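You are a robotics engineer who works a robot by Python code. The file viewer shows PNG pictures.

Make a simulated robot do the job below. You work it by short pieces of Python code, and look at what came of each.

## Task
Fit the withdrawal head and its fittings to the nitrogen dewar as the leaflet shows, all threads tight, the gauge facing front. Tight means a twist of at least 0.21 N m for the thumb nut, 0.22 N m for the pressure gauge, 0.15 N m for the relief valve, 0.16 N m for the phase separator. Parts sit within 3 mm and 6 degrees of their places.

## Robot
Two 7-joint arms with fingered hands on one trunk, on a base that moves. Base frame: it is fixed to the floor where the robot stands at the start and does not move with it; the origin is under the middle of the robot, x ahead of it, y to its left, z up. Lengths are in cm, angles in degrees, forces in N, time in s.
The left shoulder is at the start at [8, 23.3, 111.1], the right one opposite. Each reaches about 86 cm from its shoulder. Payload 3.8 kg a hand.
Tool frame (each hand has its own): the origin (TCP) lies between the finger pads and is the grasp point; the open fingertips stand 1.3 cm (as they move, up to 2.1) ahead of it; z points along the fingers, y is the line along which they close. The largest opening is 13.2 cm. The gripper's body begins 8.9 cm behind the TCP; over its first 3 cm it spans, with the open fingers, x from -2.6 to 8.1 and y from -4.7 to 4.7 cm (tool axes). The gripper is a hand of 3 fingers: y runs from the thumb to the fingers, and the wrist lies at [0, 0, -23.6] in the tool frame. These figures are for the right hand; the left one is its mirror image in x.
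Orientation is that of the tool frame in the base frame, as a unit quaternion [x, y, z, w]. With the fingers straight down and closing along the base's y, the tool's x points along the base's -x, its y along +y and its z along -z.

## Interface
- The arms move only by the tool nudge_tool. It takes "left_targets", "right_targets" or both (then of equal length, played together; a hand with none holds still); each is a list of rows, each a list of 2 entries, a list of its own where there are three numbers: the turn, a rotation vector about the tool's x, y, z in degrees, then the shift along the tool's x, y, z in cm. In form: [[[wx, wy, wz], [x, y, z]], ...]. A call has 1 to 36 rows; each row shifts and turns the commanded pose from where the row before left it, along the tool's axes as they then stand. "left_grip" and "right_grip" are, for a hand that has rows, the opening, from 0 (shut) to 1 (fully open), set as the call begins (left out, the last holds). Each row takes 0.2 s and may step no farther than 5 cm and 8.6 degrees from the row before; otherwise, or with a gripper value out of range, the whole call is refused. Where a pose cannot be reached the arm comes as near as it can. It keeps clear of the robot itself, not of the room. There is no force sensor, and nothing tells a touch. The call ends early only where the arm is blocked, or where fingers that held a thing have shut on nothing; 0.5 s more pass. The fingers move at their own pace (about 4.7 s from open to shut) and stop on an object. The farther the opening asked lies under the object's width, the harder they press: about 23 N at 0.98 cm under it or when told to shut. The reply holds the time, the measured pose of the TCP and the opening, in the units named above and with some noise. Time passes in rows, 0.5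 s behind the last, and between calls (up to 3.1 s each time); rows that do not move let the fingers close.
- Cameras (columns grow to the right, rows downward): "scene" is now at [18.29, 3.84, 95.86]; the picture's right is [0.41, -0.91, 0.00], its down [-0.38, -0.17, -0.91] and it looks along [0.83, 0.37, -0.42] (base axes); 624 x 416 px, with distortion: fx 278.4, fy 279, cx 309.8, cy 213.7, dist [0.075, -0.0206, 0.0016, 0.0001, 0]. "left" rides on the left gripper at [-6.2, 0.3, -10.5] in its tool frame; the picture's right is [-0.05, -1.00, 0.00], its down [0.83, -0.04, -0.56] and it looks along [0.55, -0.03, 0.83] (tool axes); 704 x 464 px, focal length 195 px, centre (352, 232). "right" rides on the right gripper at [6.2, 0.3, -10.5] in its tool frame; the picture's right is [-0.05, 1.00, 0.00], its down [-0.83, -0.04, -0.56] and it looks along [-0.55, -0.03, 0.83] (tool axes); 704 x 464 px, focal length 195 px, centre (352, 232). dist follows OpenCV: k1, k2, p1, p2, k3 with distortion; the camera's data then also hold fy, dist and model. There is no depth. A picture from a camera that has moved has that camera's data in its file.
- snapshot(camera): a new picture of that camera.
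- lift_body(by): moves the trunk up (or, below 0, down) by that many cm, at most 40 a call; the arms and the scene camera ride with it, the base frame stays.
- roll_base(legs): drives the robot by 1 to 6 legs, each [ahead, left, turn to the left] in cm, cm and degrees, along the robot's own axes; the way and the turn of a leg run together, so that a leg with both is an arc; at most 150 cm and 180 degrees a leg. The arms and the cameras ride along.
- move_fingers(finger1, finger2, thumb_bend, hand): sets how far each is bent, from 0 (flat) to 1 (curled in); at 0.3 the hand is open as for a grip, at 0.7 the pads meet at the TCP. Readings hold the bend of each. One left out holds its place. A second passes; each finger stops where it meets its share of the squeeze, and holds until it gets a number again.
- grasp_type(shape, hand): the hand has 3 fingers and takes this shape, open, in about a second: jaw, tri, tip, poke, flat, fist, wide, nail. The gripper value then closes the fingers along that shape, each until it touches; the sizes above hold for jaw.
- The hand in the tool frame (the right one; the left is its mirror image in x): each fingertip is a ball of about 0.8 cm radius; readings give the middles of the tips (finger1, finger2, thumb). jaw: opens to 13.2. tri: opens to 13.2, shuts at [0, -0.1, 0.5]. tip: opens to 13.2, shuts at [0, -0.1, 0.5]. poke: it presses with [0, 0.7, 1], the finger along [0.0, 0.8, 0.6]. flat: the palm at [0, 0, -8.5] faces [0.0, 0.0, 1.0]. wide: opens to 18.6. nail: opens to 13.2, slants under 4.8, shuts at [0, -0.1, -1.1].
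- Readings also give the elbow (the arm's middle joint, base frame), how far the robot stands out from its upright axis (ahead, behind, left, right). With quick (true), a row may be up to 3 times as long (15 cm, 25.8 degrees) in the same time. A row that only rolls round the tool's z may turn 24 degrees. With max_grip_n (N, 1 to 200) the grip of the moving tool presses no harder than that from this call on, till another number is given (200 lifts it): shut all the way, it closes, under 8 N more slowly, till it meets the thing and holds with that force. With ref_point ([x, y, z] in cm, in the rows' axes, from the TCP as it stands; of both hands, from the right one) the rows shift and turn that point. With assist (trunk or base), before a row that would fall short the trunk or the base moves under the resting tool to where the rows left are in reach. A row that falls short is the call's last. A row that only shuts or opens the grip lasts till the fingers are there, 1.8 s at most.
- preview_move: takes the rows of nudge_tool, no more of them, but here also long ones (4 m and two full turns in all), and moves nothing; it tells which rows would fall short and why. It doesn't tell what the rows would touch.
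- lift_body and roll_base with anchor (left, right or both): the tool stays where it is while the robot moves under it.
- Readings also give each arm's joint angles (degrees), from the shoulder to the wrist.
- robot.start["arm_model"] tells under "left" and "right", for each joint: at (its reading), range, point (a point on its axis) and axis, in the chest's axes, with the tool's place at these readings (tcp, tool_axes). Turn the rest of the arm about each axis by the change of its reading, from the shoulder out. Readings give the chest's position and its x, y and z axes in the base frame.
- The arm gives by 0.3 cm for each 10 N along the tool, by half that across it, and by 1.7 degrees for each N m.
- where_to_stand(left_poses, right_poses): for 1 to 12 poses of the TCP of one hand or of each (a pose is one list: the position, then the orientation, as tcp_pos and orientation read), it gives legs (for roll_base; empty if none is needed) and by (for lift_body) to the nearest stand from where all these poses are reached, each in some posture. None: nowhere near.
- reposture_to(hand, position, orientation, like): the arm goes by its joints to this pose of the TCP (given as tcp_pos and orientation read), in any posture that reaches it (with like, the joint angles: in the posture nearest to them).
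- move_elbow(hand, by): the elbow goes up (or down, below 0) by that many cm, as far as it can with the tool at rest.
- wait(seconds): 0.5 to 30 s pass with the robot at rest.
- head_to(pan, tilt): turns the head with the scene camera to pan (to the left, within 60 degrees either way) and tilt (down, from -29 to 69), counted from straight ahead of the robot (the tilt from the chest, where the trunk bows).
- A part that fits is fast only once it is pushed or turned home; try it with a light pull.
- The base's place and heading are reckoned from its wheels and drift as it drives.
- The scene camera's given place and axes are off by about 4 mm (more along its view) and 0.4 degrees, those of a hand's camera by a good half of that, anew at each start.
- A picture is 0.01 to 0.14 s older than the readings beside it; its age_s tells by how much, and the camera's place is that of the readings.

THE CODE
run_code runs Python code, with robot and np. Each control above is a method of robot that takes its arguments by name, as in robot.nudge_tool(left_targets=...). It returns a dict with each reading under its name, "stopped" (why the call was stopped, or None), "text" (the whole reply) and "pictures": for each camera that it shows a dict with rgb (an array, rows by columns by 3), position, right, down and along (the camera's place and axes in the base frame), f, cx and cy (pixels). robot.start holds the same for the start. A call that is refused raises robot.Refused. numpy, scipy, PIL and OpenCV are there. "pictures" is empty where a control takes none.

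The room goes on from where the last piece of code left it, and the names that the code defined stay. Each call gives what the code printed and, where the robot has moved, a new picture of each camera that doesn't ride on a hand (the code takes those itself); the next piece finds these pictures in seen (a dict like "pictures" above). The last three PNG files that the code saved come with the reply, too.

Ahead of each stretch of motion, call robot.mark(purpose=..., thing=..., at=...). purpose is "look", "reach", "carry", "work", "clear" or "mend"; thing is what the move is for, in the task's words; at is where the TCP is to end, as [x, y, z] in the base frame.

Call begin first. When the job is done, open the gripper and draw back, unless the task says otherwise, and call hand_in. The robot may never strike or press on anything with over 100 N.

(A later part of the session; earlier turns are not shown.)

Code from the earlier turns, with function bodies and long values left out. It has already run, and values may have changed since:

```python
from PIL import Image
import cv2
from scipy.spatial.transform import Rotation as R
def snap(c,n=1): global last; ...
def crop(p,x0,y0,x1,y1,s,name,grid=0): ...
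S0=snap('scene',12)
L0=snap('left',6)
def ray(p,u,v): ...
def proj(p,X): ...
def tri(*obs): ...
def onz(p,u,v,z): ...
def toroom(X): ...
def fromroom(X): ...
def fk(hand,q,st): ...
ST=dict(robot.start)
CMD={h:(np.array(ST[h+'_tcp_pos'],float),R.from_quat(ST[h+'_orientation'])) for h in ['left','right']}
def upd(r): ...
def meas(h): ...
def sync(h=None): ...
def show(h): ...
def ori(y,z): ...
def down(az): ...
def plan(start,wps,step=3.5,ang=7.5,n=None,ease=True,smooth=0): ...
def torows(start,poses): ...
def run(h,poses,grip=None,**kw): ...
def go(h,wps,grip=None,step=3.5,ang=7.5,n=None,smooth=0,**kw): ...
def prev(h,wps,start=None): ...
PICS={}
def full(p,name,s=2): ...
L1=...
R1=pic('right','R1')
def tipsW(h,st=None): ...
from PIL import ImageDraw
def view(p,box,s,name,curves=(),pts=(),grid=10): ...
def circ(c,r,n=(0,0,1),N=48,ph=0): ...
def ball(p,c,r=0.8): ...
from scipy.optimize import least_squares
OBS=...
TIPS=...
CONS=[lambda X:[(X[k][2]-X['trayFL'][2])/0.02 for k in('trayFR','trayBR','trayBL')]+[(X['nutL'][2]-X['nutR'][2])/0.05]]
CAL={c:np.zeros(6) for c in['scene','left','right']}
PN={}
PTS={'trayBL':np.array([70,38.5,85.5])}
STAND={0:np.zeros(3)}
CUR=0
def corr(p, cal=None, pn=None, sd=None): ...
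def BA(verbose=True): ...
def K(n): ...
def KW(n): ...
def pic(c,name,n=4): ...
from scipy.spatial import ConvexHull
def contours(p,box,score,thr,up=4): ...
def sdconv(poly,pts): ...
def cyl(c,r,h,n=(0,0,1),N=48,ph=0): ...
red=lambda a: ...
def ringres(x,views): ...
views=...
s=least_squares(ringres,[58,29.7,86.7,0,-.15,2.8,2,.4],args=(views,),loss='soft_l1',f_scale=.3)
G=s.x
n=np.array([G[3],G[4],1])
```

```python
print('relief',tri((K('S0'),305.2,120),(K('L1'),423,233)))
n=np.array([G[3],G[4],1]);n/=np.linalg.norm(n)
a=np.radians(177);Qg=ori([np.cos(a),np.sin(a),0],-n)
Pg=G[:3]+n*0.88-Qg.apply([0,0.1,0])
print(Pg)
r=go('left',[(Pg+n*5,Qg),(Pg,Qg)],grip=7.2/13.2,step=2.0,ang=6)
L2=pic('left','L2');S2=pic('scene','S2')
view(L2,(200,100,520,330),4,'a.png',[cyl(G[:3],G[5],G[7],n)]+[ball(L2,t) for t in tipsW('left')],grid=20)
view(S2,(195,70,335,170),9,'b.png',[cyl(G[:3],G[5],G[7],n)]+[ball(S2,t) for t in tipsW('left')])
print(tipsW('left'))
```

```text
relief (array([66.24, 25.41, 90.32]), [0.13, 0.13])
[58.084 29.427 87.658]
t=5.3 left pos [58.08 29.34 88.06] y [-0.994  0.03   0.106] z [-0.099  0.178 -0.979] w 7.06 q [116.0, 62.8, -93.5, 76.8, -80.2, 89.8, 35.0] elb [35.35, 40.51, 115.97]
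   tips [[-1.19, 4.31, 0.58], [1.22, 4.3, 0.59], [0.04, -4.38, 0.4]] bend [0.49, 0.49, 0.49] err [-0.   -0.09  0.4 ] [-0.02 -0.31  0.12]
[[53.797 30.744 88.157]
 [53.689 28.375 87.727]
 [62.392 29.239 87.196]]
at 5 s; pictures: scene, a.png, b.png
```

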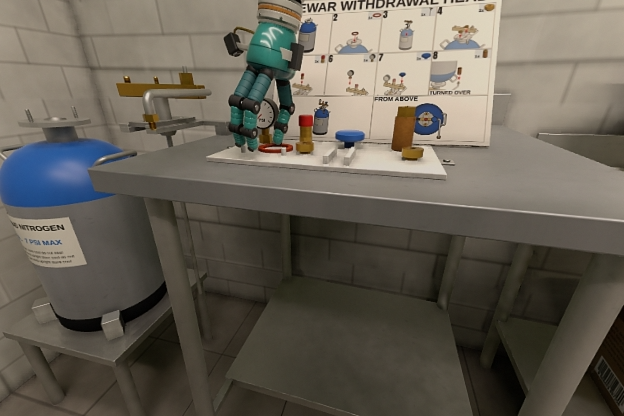

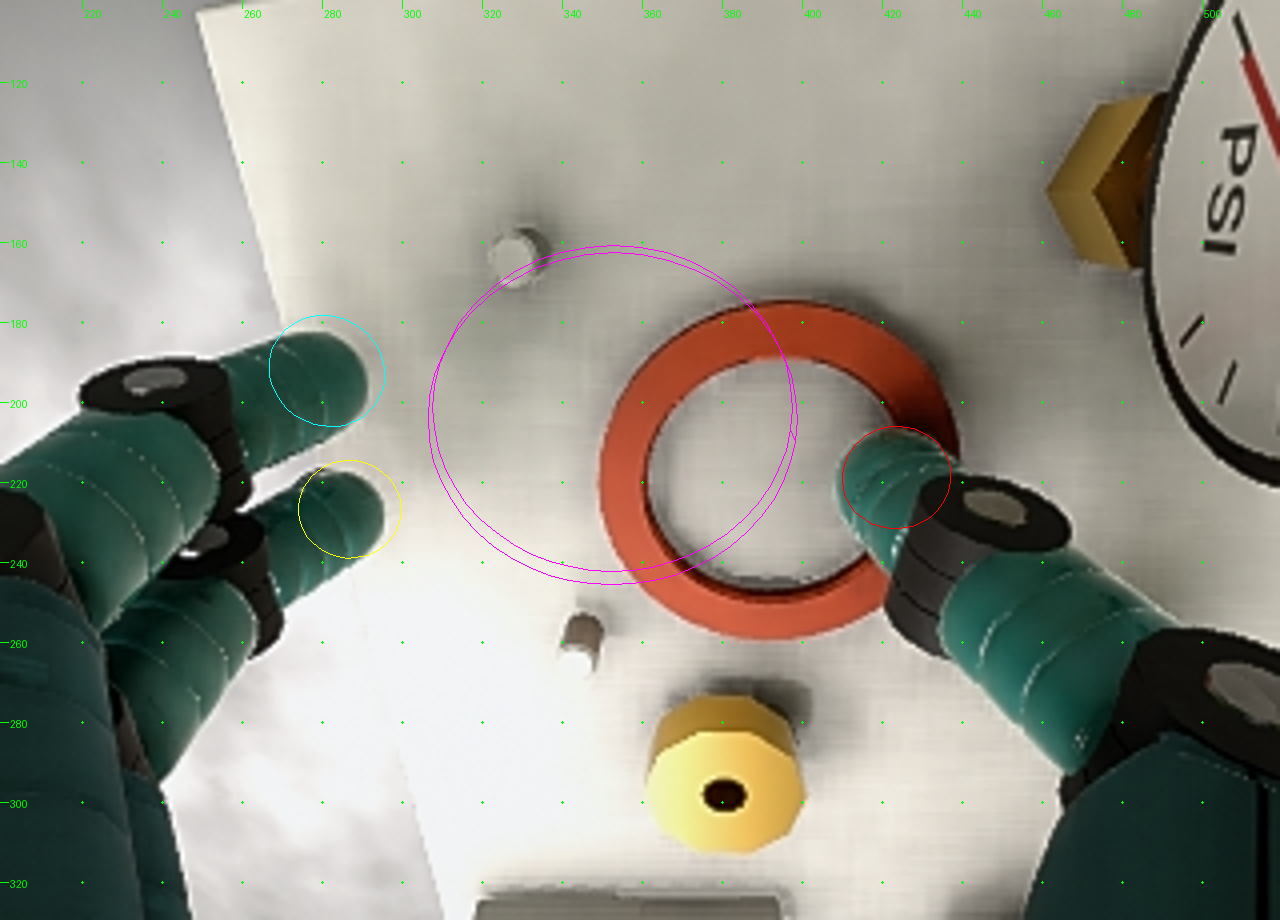

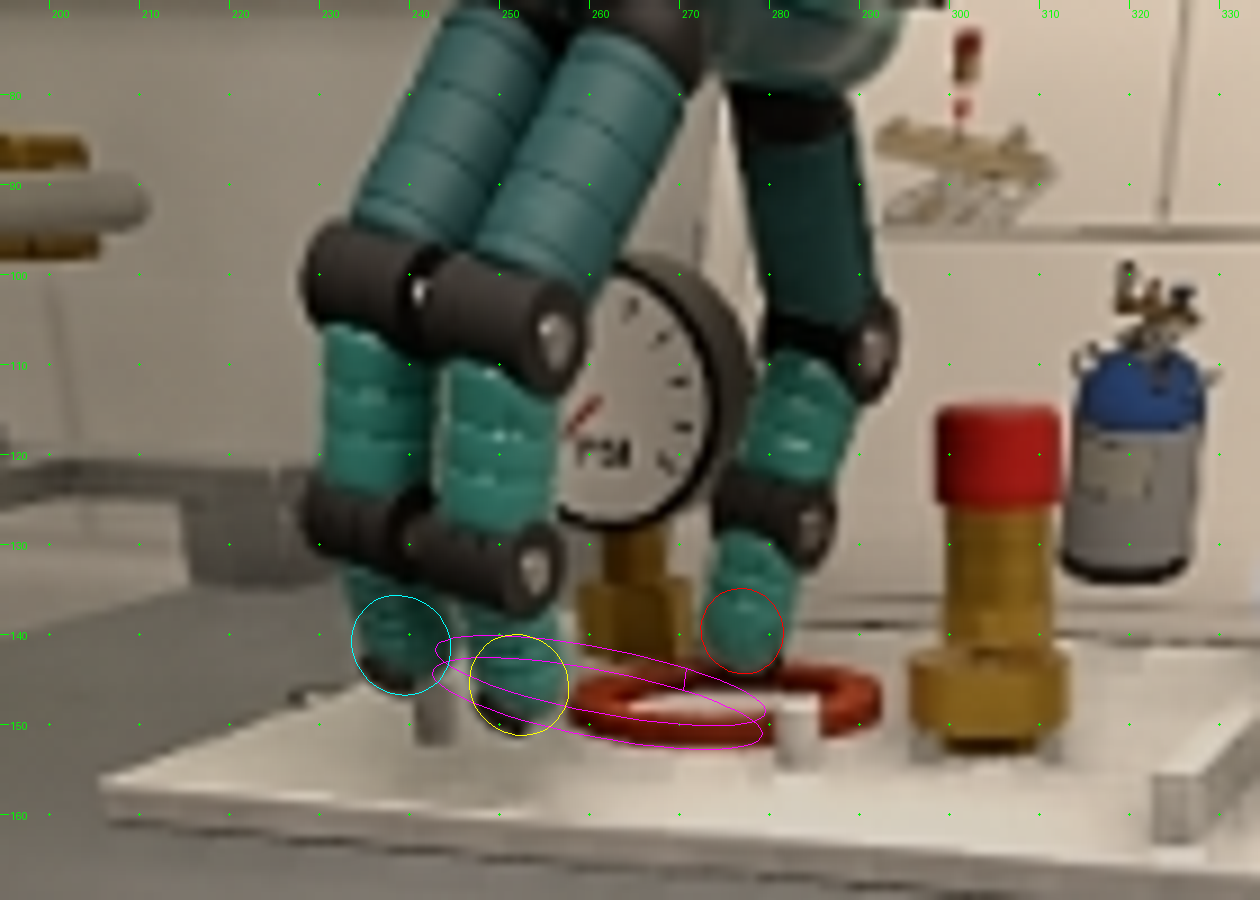

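```python
c=contours(L2,(340,165,445,265),red,55);c=c[~((c[:,0]>404)&(c[:,1]>203)&(c[:,1]<248))]
c2=contours(S2,(252,138,297,158),red,45);c2=c2[(c2[:,1]>146)&((c2[:,0]<279)|(c2[:,0]>287))]
s=least_squares(ringres,[60.8,28.7,86.1,0,0,3,2.2,.45],args=([(L2,c),(S2,c2)],),loss='soft_l1',f_scale=.3);print(s.x,np.std(s.fun))
s=least_squares(lambda x:ringres([x[0],x[1],85.9+x[4]/2,0,0,x[2],x[3],x[4]],[(L2,c)]),[60.8,28.7,3,2.2,.45],loss='soft_l1',f_scale=.3);print(s.x,np.std(s.fun));x=s.x
G=np.array([x[0],x[1],85.9+x[4]/2,0,0,x[2],x[3],x[4]])
view(L2,(310,150,460,320),7,'a.png',[cyl(G[:3],G[5],G[7]),cyl(G[:3],G[6],G[7])],[PTS['nutL'],PTS['pinR']])
view(S2,(240,125,320,165),16,'b.png',[cyl(G[:3],G[5],G[7])])
view(K('S1'),(232,130,322,165),12,'c.png')
print(proj(L2,[PTS['trayFL'],PTS['nutL'],PTS['pinR']]))
```

```text
[60.673 28.642 86.214  0.011 -0.011  3.031  2.262  0.336] 0.7559587227105631
[60.69  28.583  3.07   2.278  0.289] 0.7976732141520823
[[251.576 104.151]
 [381.721 298.328]
 [345.161 264.882]]
at 5 s; pictures: a.png, b.png, c.png
```

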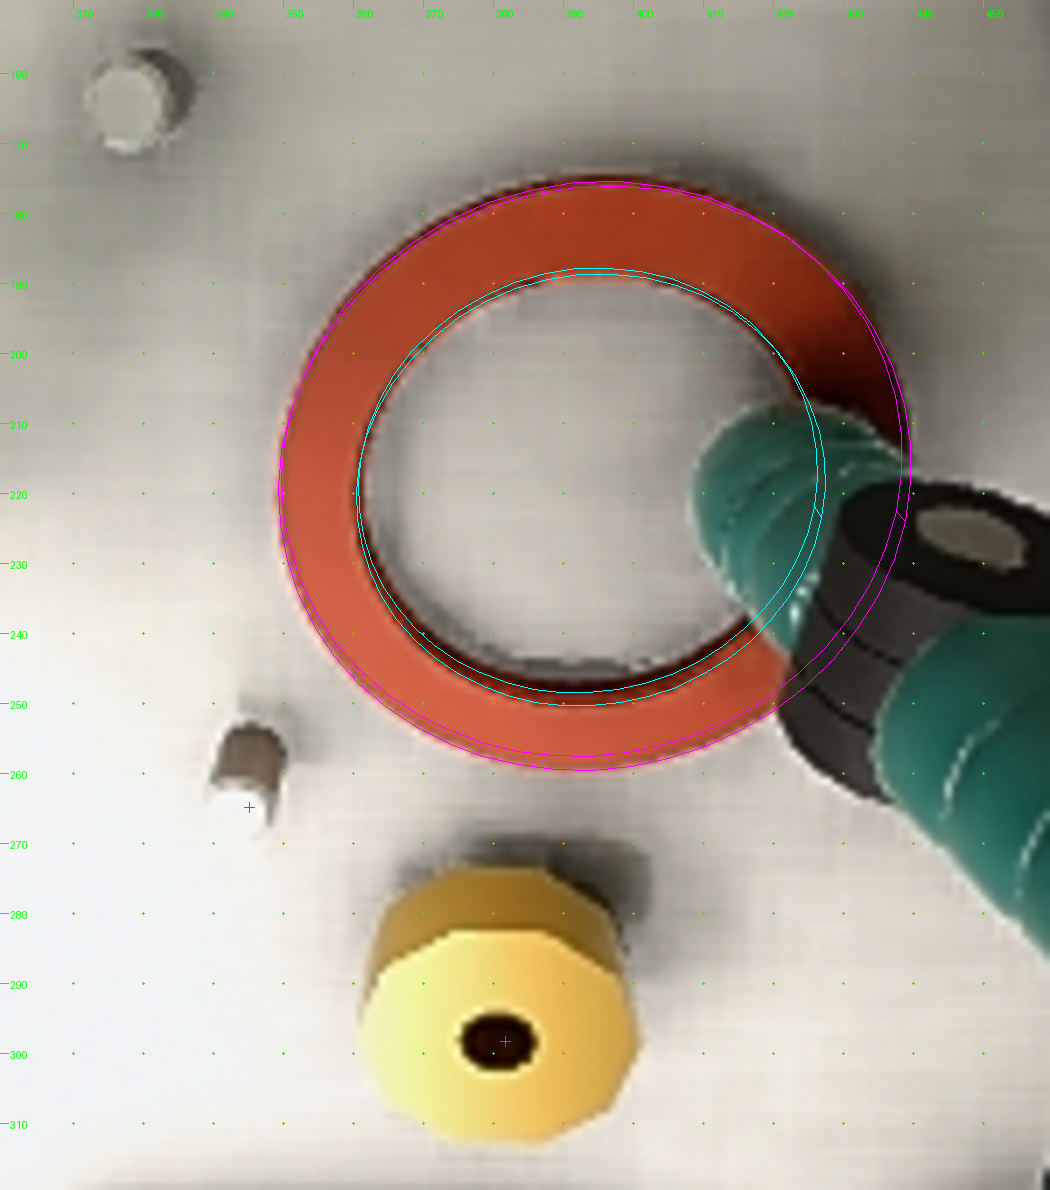

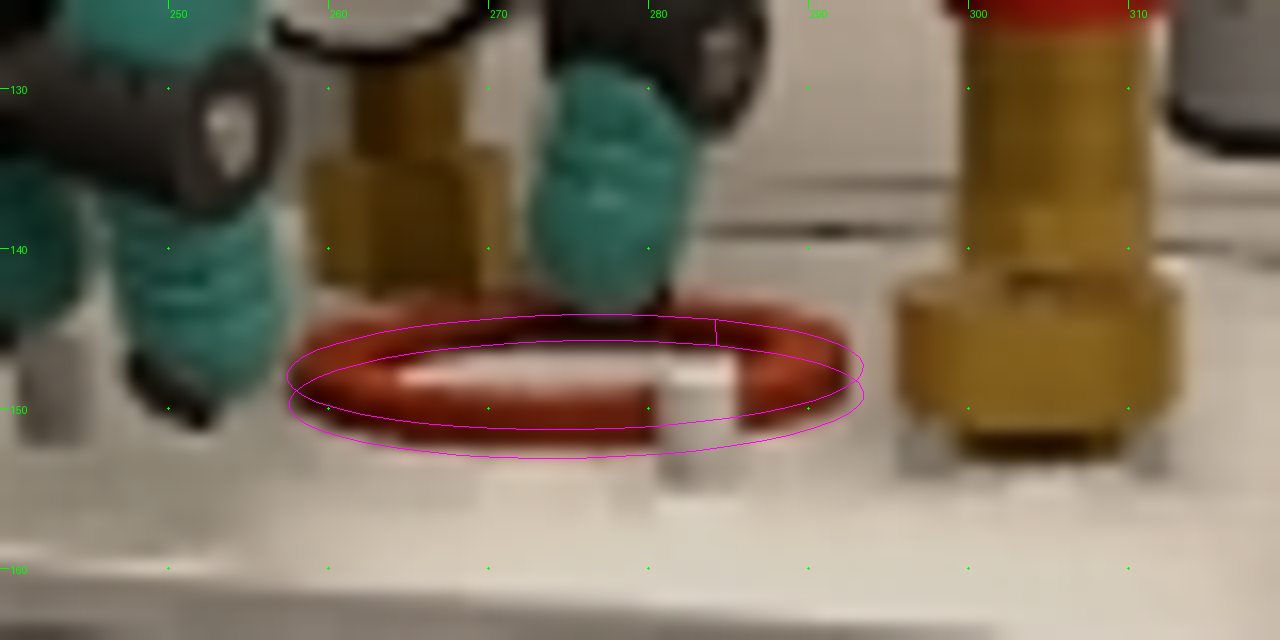

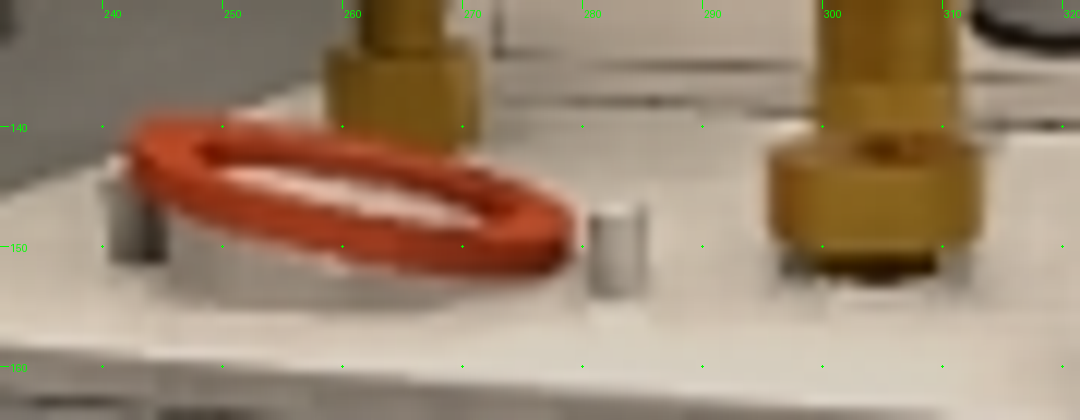

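```python
Pg=np.array([60.75,28.66,87.15]);Qg=down(180)
robot.mark(purpose='mend',thing='gasket',at=Pg.tolist())
p0,Q0=CMD['left']
r=go('left',[(p0+[0,0,1.4],Q0),(Pg+[0,0,1.5],Qg),(Pg,Qg)],step=0.9,ang=4)
L3=pic('left','L3');S3=pic('scene','S3')
view(L3,(200,100,520,330),4,'a.png',[cyl(G[:3],G[5],G[7])]+[ball(L3,t) for t in tipsW('left')],grid=20)
view(S3,(215,70,335,170),9,'b.png',[ball(S3,t) for t in tipsW('left')])
print(tipsW('left'))
```

```text
t=7.4 left pos [60.81 28.69 87.26] y [-1.    -0.001  0.006] z [-0.006 -0.    -1.   ] w 7.26 q [112.2, 65.4, -89.2, 74.4, -77.4, 81.2, 32.3] elb [34.59, 41.97, 114.72]
   tips [[-1.19, 4.31, 0.58], [1.22, 4.3, 0.59], [-0.03, -4.43, 0.48]] bend [0.49, 0.49, 0.49] err [0.06 0.03 0.11] [0.   0.32 0.08]
[[56.495 29.874 86.704]
 [56.508 27.464 86.694]
 [65.237 28.726 86.755]]
at 7 s; pictures: scene, a.png, b.png
```

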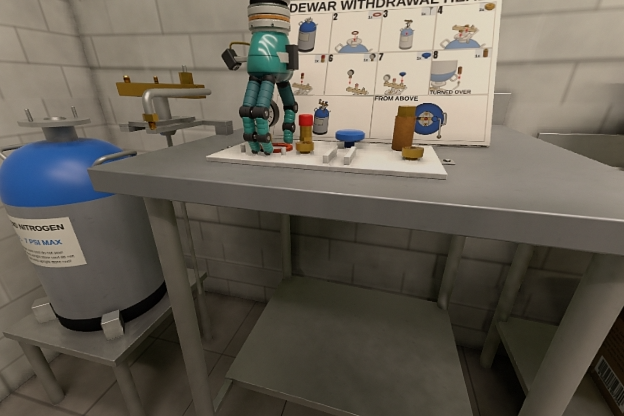

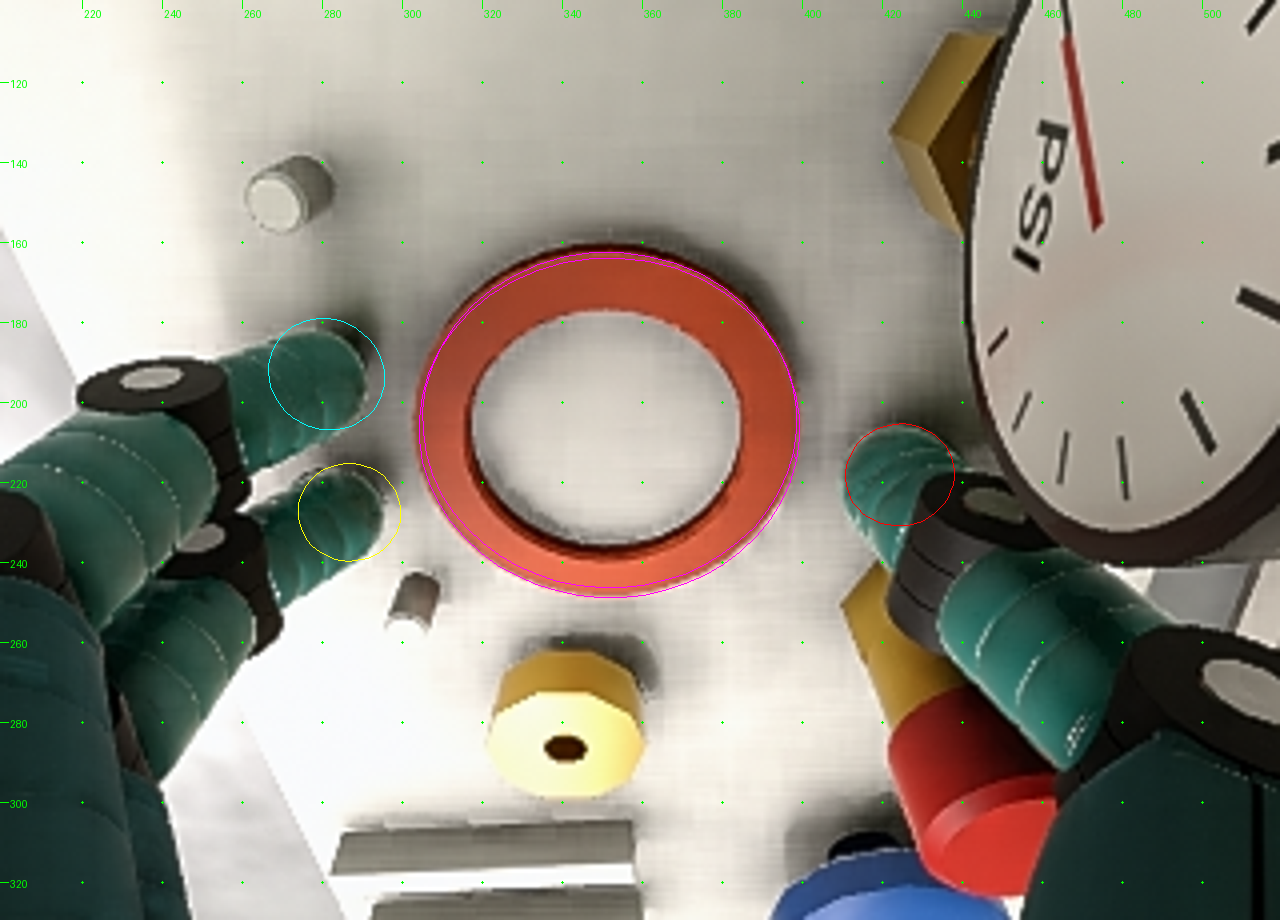

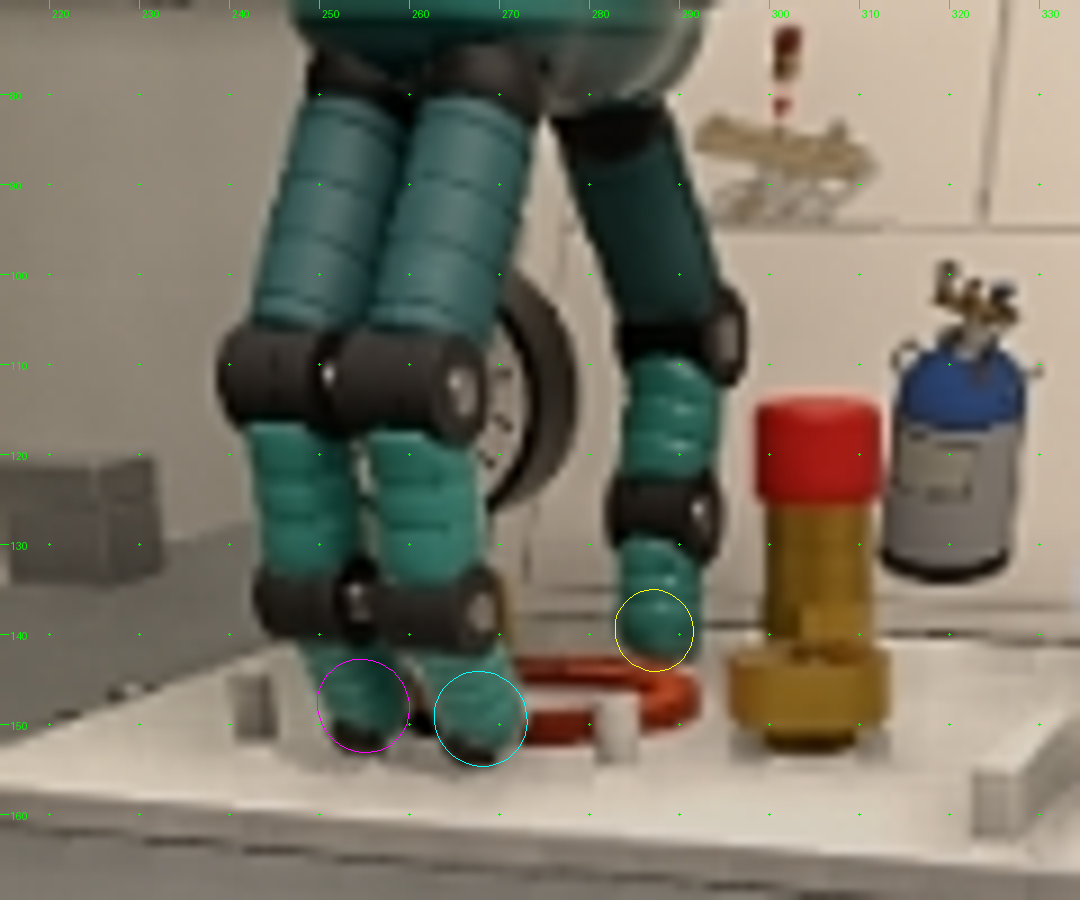

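```python
def grip(h,g,n=1,**kw):
    r=upd(robot.nudge_tool(**{h+'_targets':[[[0,0,0],[0,0,0]]]*n,h+'_grip':g},**kw));show(h);return r
robot.mark(purpose='reach',thing='gasket',at=[60.75,28.66,87.05])
r=go('left',[(Pg-[0,0,0.1],Qg)],grip=0,n=8,max_grip_n=5)
print(r['text'])
L4=pic('left','L4');S4=pic('scene','S4')
view(L4,(200,100,520,330),4,'a.png',[ball(L4,t) for t in tipsW('left')],grid=20)
```

```text
t=10.3 left pos [60.73 28.56 87.31] y [-1.    -0.    -0.001] z [ 0.001 -0.001 -1.   ] w 4.75 q [112.2, 65.7, -89.2, 75.2, -77.6, 80.9, 32.8] elb [34.18, 41.86, 114.87]
   tips [[-1.24, 3.17, 0.5], [1.27, 3.05, 0.55], [0.01, -3.36, 0.42]] bend [0.56, 0.57, 0.55] err [-0.02 -0.1   0.26] [-0.08 -0.08  0.  ]
t: 10.3
left_tcp_pos: [60.73, 28.56, 87.31]
left_orientation: [0.707, -0.707, 0.001, 0.0]
left_gripper_width: 4.75
left_shape: jaw
left_bend: [0.56, 0.57, 0.55]
left_fingertips: [[-1.24, 3.17, 0.5], [1.27, 3.05, 0.55], [0.01, -3.36, 0.42]]
left_joint angles: [112.2, 65.7, -89.2, 75.2, -77.6, 80.9, 32.8]
left_elbow: [34.18, 41.86, 114.87]
right_tcp_pos: [43.73, -2.2, 102.7]
right_orientation: [0.0, 1.0, 0.0, 0.001]
right_gripper_width: 13.2
right_shape: jaw
right_bend: [0.3, 0.3, 0.3]
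right_fingertips: [[1.22, 7.45, 0.48], [-1.17, 7.43, 0.51], [0.04, -7.48, 0.37]]
right_joint angles: [112.5, 39.0, -48.2, 100.0, 98.1, -115.2, -2.1]
right_elbow: [40.09, -28.56, 113.18]
left joints allow a turn about the tool's z of: [200.0, -140.0]
trunk travel left (down, up): [-39.5, 8.7]
robot x, y, heading: [0.42, 0.04, -0.0]
stands out: [67.7, 28.0, 49.5, 35.5]
chest position: [3.44, -0.05, 109.44]
chest axes: [[0.9096, 0.0, -0.4155], [0.0, 1.0, 0.0002], [0.4155, -0.0002, 0.9096]]
head pan, tilt: [24.2, 24.8]
at 10 s; pictures: scene, a.png
```

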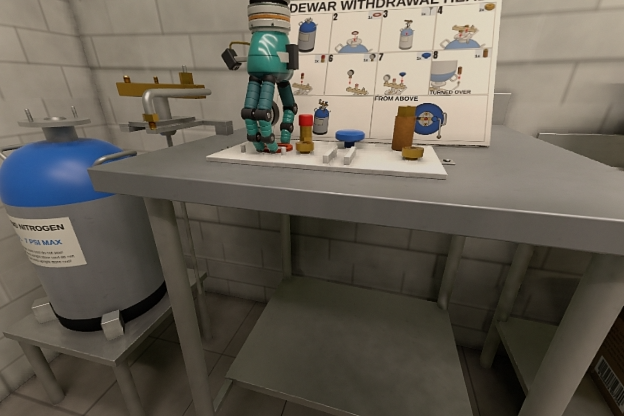

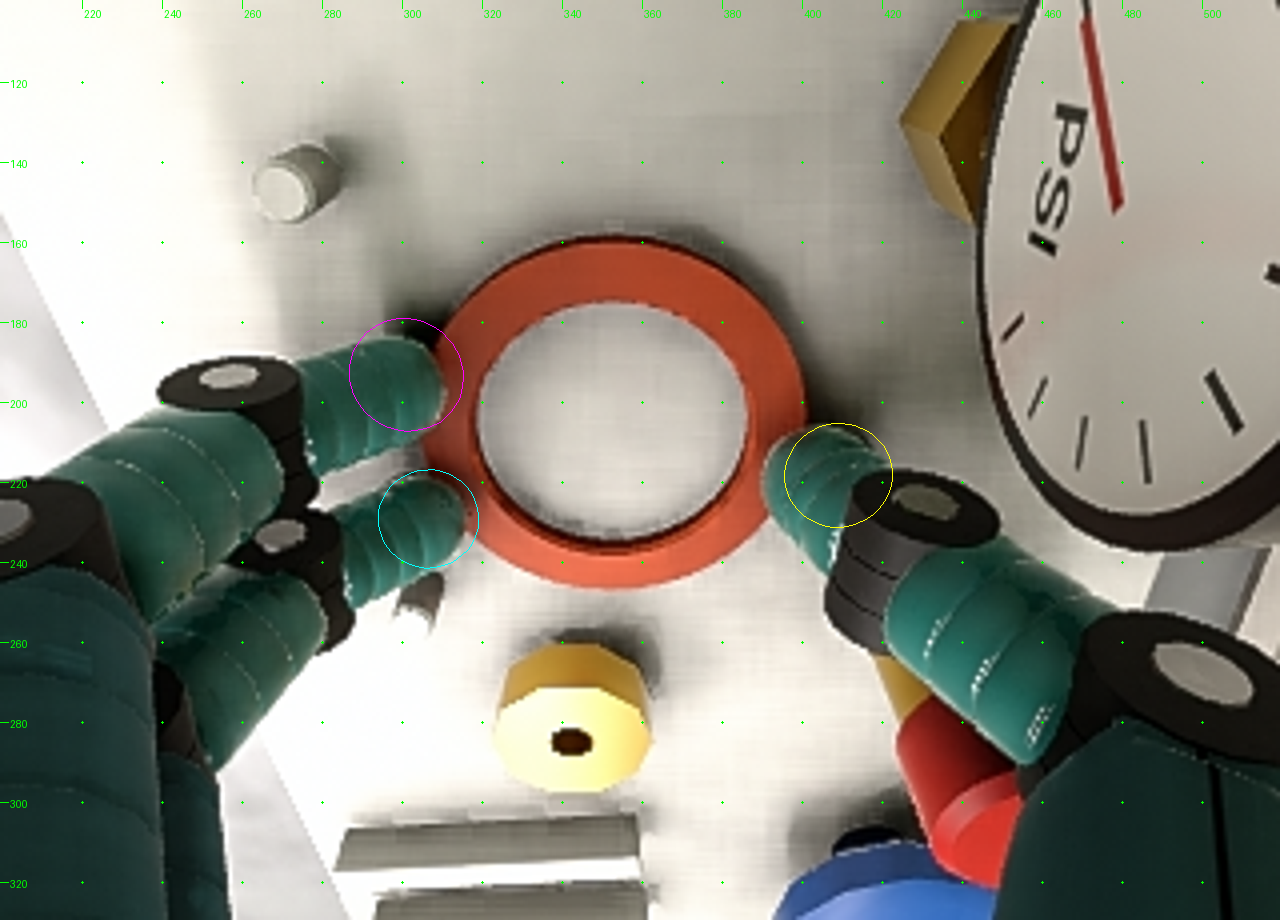

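```python
view(S4,(240,115,320,165),14,'c.png',[ball(S4,t) for t in tipsW('left')])
robot.mark(purpose='carry',thing='gasket',at=[60.75,28.66,89.5])
r=go('left',[(Pg+[0,0,2.3],Qg)],step=0.8)
L5=pic('left','L5');S5=pic('scene','S5')
view(L5,(200,100,520,330),4,'a.png',[ball(L5,t) for t in tipsW('left')],grid=20)
view(S5,(240,100,320,165),14,'b.png',[ball(S5,t) for t in tipsW('left')])
```

```text
STOPPED: stopped in row 4 (left hand): the held thing left the tool; the commanded pose is now the measured one
t: 11.3
left_tcp_pos: [60.56, 28.41, 89.26]
left_orientation: [0.708, -0.706, -0.001, 0.002]
left_gripper_width: 3.12
left_shape: jaw
left_bend: [0.6, 0.61, 0.6]
left_fingertips: [[-1.19, 2.45, 0.54], [1.21, 2.4, 0.58], [0.0, -2.46, 0.41]]
left_joint angles: [114.9, 66.0, -90.3, 74.9, -75.9, 82.6, 32.4]
left_elbow: [33.99, 42.01, 116.37]
right_tcp_pos: [43.77, -2.17, 102.7]
right_orientation: [0.0, 1.0, 0.0, 0.0]
right_gripper_width: 13.2
right_shape: jaw
right_bend: [0.3, 0.3, 0.3]
right_fingertips: [[1.22, 7.45, 0.48], [-1.17, 7.43, 0.51], [0.04, -7.48, 0.37]]
right_joint angles: [112.5, 39.0, -48.2, 100.0, 98.1, -115.2, -2.1]
right_elbow: [39.98, -29.24, 113.09]
left joints allow a turn about the tool's z of: [200.0, -140.0]
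trunk travel left (down, up): [-39.4, 8.7]
robot x, y, heading: [0.42, 0.04, -0.0]
stands out: [67.2, 28.0, 49.4, 35.5]
chest position: [3.47, -0.03, 109.47]
chest axes: [[0.9097, 0.0, -0.4152], [0.0, 1.0, 0.0], [0.4152, 0.0, 0.9097]]
head pan, tilt: [24.2, 24.8]
stopped in row 4 (left hand): the held thing left the tool; the commanded pose is now the measured one
t=11.3 left pos [60.56 28.41 89.26] y [-1.    -0.003  0.004] z [-0.004 -0.001 -1.   ] w 3.12 q [114.9, 66.0, -90.3, 74.9, -75.9, 82.6, 32.4] elb [33.99, 42.01, 116.37]
   tips [[-1.19, 2.45, 0.54], [1.21, 2.4, 0.58], [0.0, -2.46, 0.41]] bend [0.6, 0.61, 0.6] err [0. 0. 0.] [0. 0. 0.]
at 12 s; pictures: scene, c.png, a.png, b.png
```

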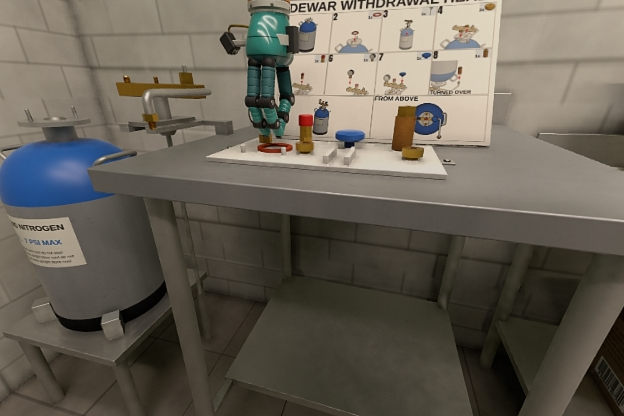

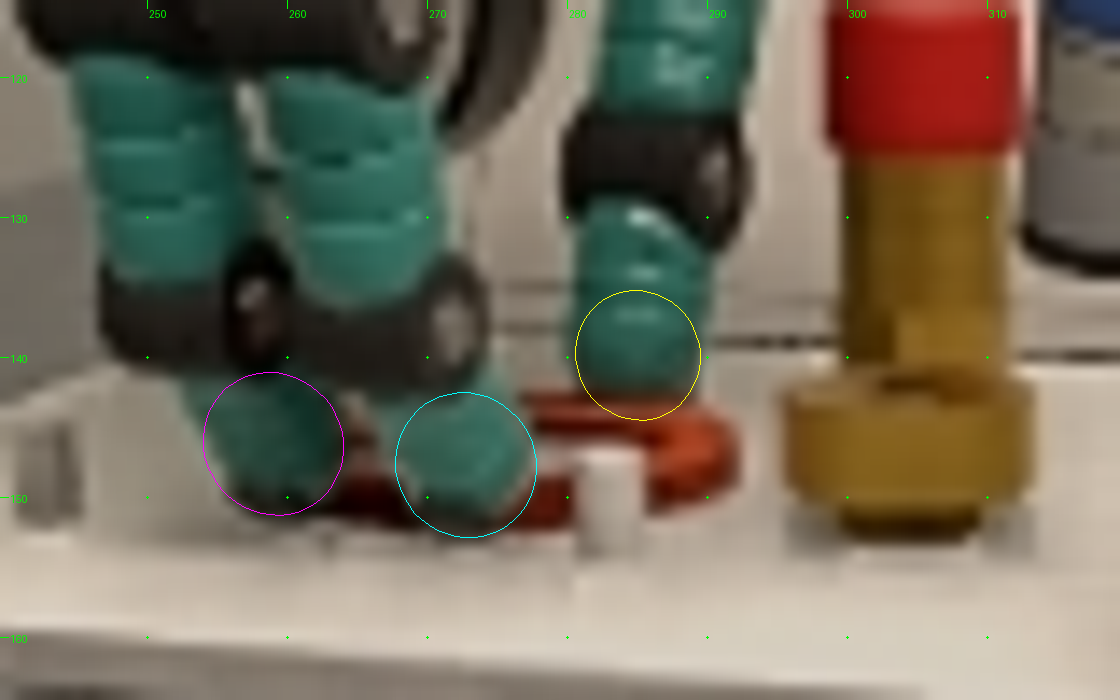

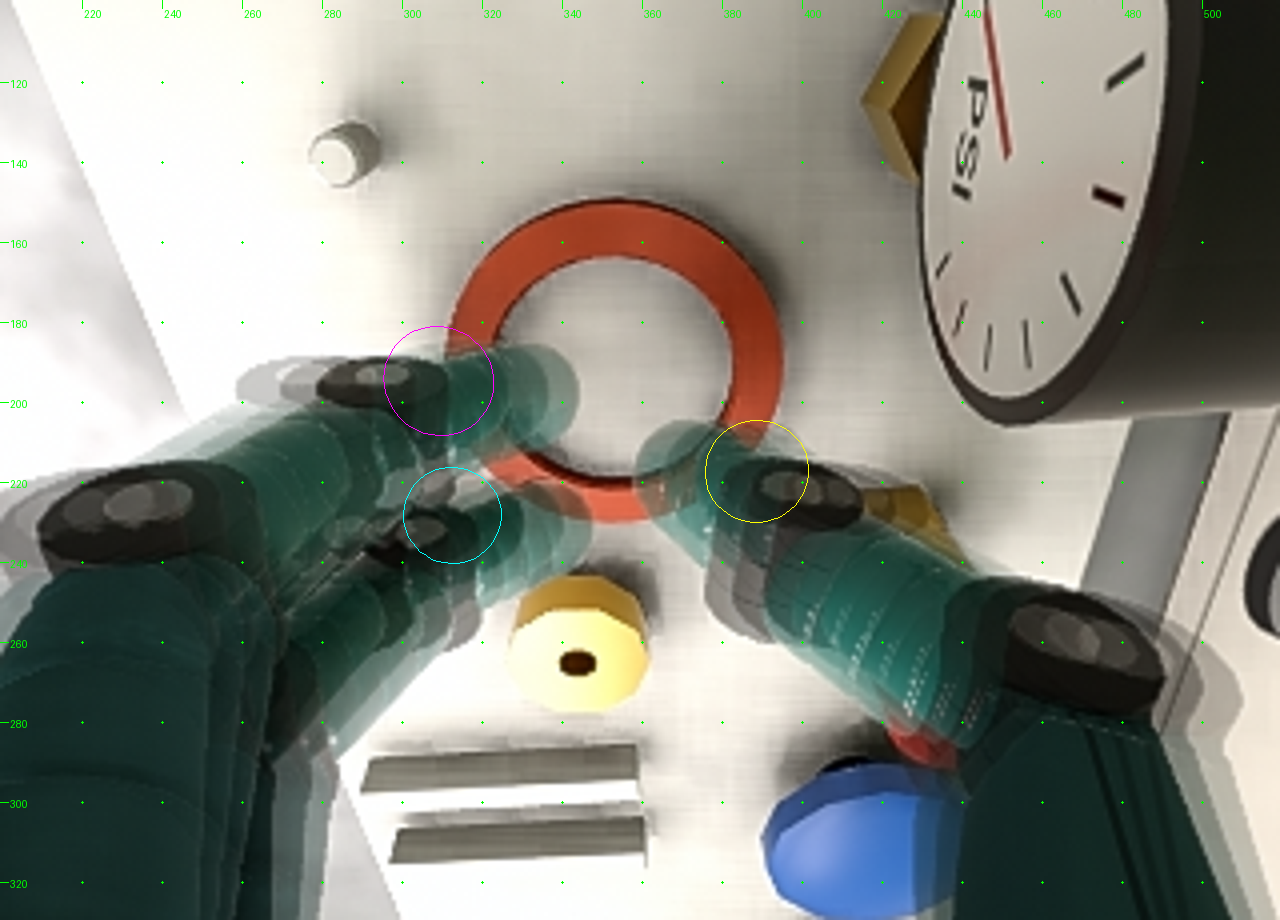

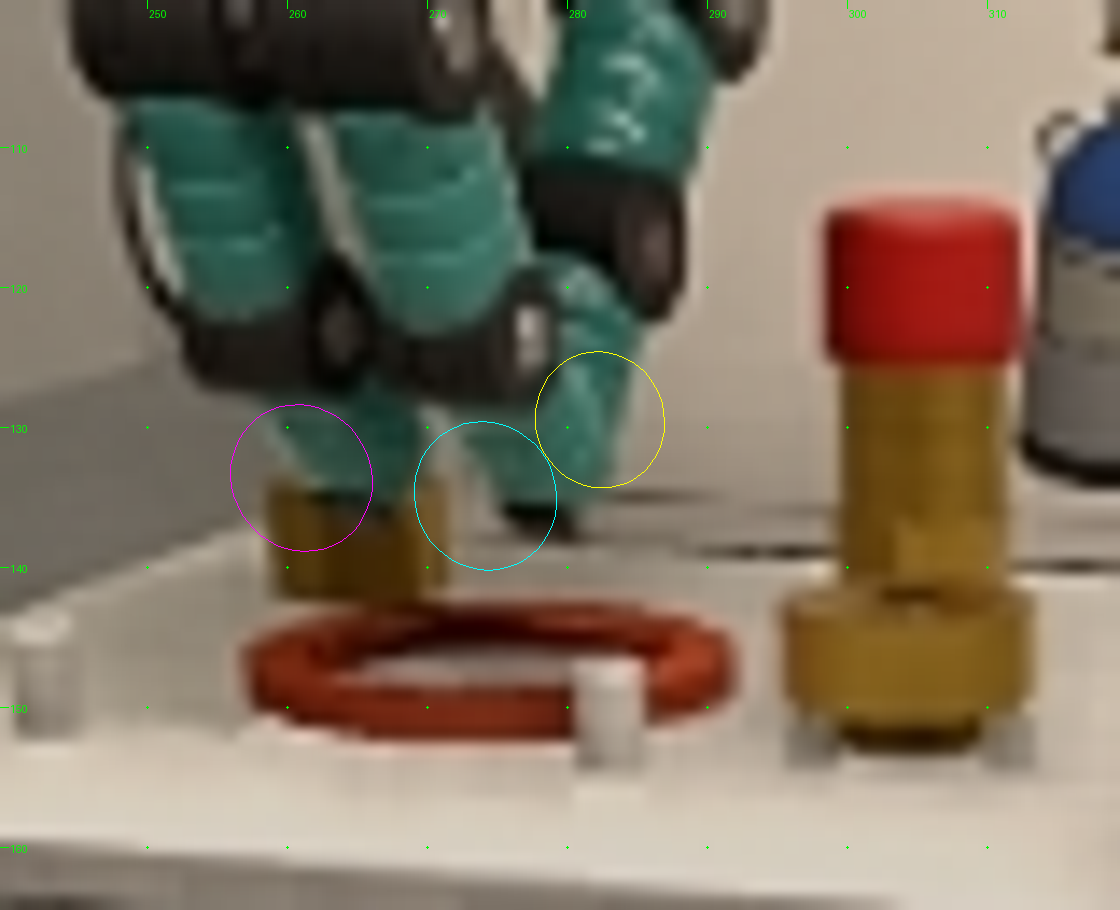

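```python
robot.mark(purpose='mend',thing='gasket',at=[60.75,28.66,86])
r=upd(robot.grasp_type(shape='nail',hand='left'));show('left')
r=go('left',[([60.75,28.66,88.6],Qg)],grip=5.5/13.2,n=14,max_grip_n=200)
L6=pic('left','L6');S6=pic('scene','S6')
view(L6,(200,100,520,330),4,'a.png',[ball(L6,t) for t in tipsW('left')],grid=20)
view(S6,(230,90,320,165),14,'b.png',[ball(S6,t) for t in tipsW('left')])
R6=pic('right','R6')
view(R6,(480,180,680,340),7,'c.png',[ball(R6,t) for t in tipsW('left')])
```

```text
t=13.1 left pos [60.56 28.41 89.26] y [-1.    -0.003  0.007] z [-0.007 -0.001 -1.   ] w 13.19 q [115.0, 66.0, -90.3, 74.8, -75.9, 82.7, 32.4] elb [34.23, 42.06, 116.4]
   tips [[-1.21, 6.78, 0.84], [1.18, 6.74, 0.79], [0.03, -7.29, 0.54]] bend [0.33, 0.34, 0.31] err [0. 0. 0.] [-0.    0.16 -0.  ]
t=17.4 left pos [60.87 28.79 88.51] y [-1.    -0.003  0.007] z [-0.007 -0.001 -1.   ] w 5.51 q [114.2, 65.9, -90.3, 74.4, -76.2, 82.0, 32.0] elb [34.32, 41.65, 115.75]
   tips [[-1.21, 3.57, -0.57], [1.26, 3.62, -0.59], [-0.01, -3.63, -0.67]] bend [0.56, 0.55, 0.42] err [ 0.12  0.13 -0.09] [-0.08  0.41  0.16]
at 17 s; pictures: scene, a.png, b.png, c.png
```

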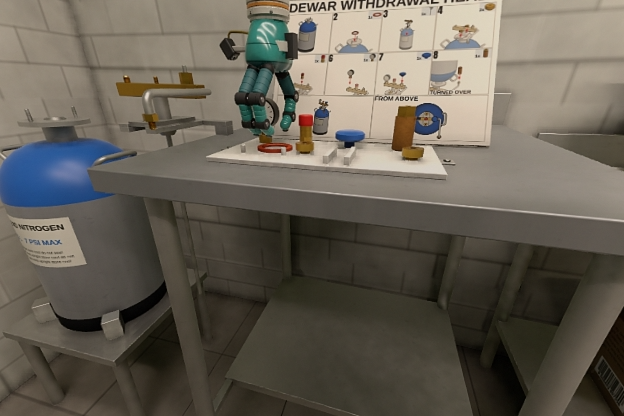

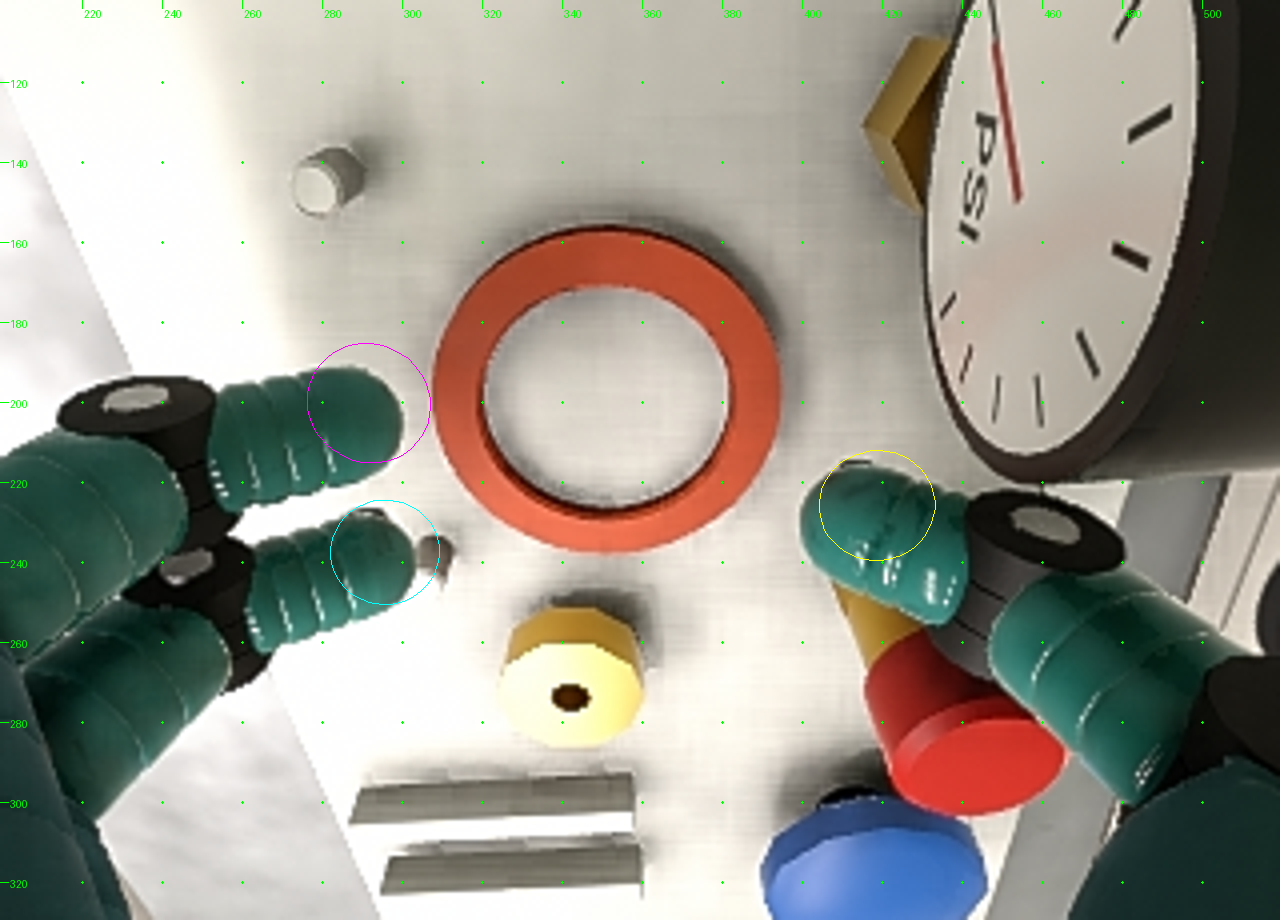

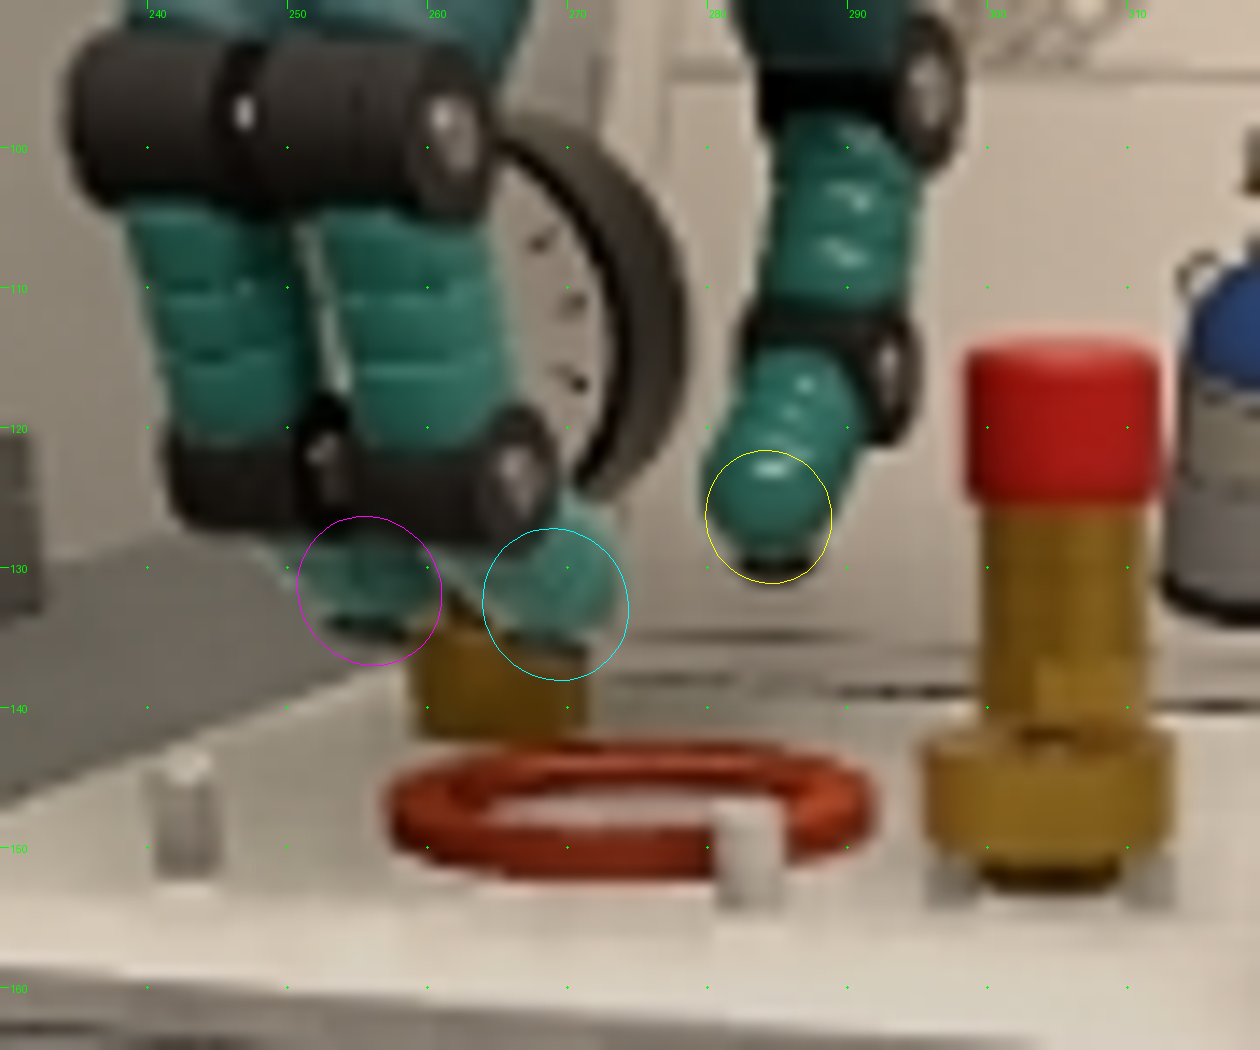

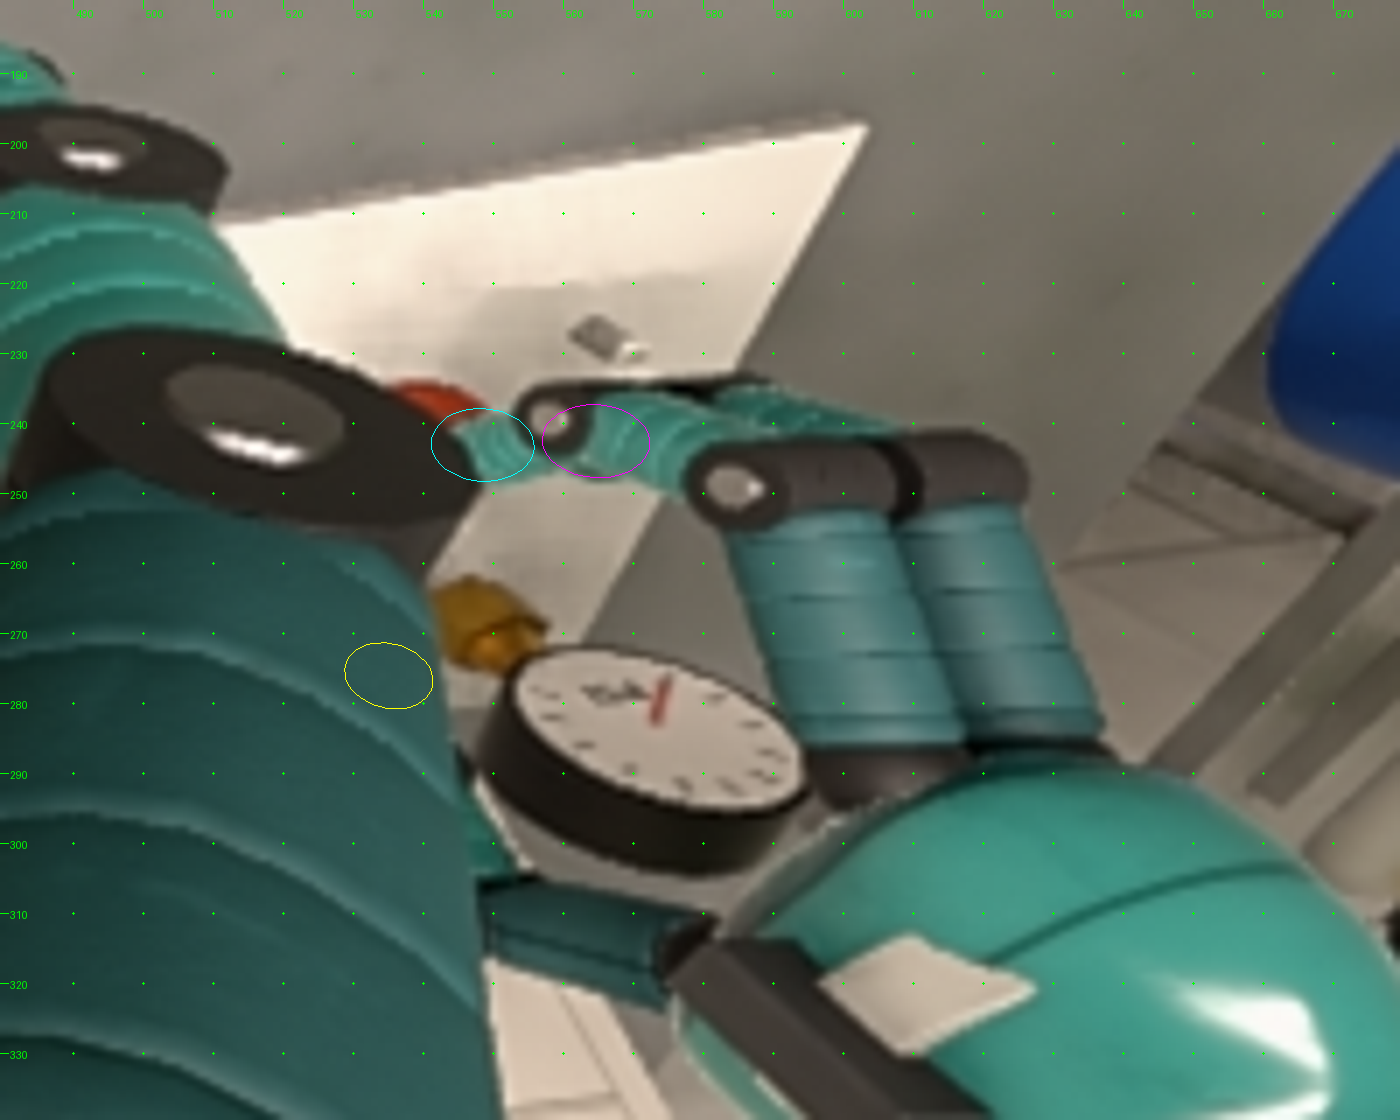

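```python
print(robot.preview_move(left_targets=[[[0,0,0],[0,0,0]]])['text'],tipsW('left'))
r=go('left',[([60.85,28.68,85.75],Qg)],grip=5.9/13.2,step=0.6)
L7=pic('left','L7');S7=pic('scene','S7')
view(L7,(200,100,520,330),4,'a.png',[ball(L7,t,.7) for t in tipsW('left')],grid=20)
view(S7,(230,100,320,165),14,'b.png',[ball(S7,t,.7) for t in tipsW('left')])
print(robot.preview_move(left_targets=[[[0,0,0],[0,0,0]]])['text'],tipsW('left'))
```

```text
every row is in reach
left fingertips at the last pose, as now bent (base frame): [[57.2, 29.9, 89.3], [57.2, 27.5, 89.3], [64.5, 28.7, 89.4]] [[57.301 29.991 89.104]
 [57.258 27.521 89.127]
 [64.505 28.811 89.154]]
t=19.0 left pos [61.01 28.74 86.41] y [-1.    -0.003 -0.008] z [ 0.008  0.003 -1.   ] w 5.84 q [111.9, 65.2, -90.6, 74.5, -77.6, 79.2, 32.3] elb [34.69, 41.76, 114.75]
   tips [[-1.18, 3.81, -0.46], [1.14, 3.82, -0.35], [0.08, -3.86, -0.42]] bend [0.54, 0.54, 0.42] err [0.16 0.06 0.66] [ 0.16 -0.49  0.16]
every row is in reach
left fingertips at the last pose, as now bent (base frame): [[57.1, 29.9, 86.2], [57.1, 27.5, 86.2], [64.7, 28.7, 86.3]] [[57.193 29.908 86.841]
 [57.19  27.588 86.724]
 [64.867 28.67  86.863]]
at 19 s; pictures: scene, a.png, b.png
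```

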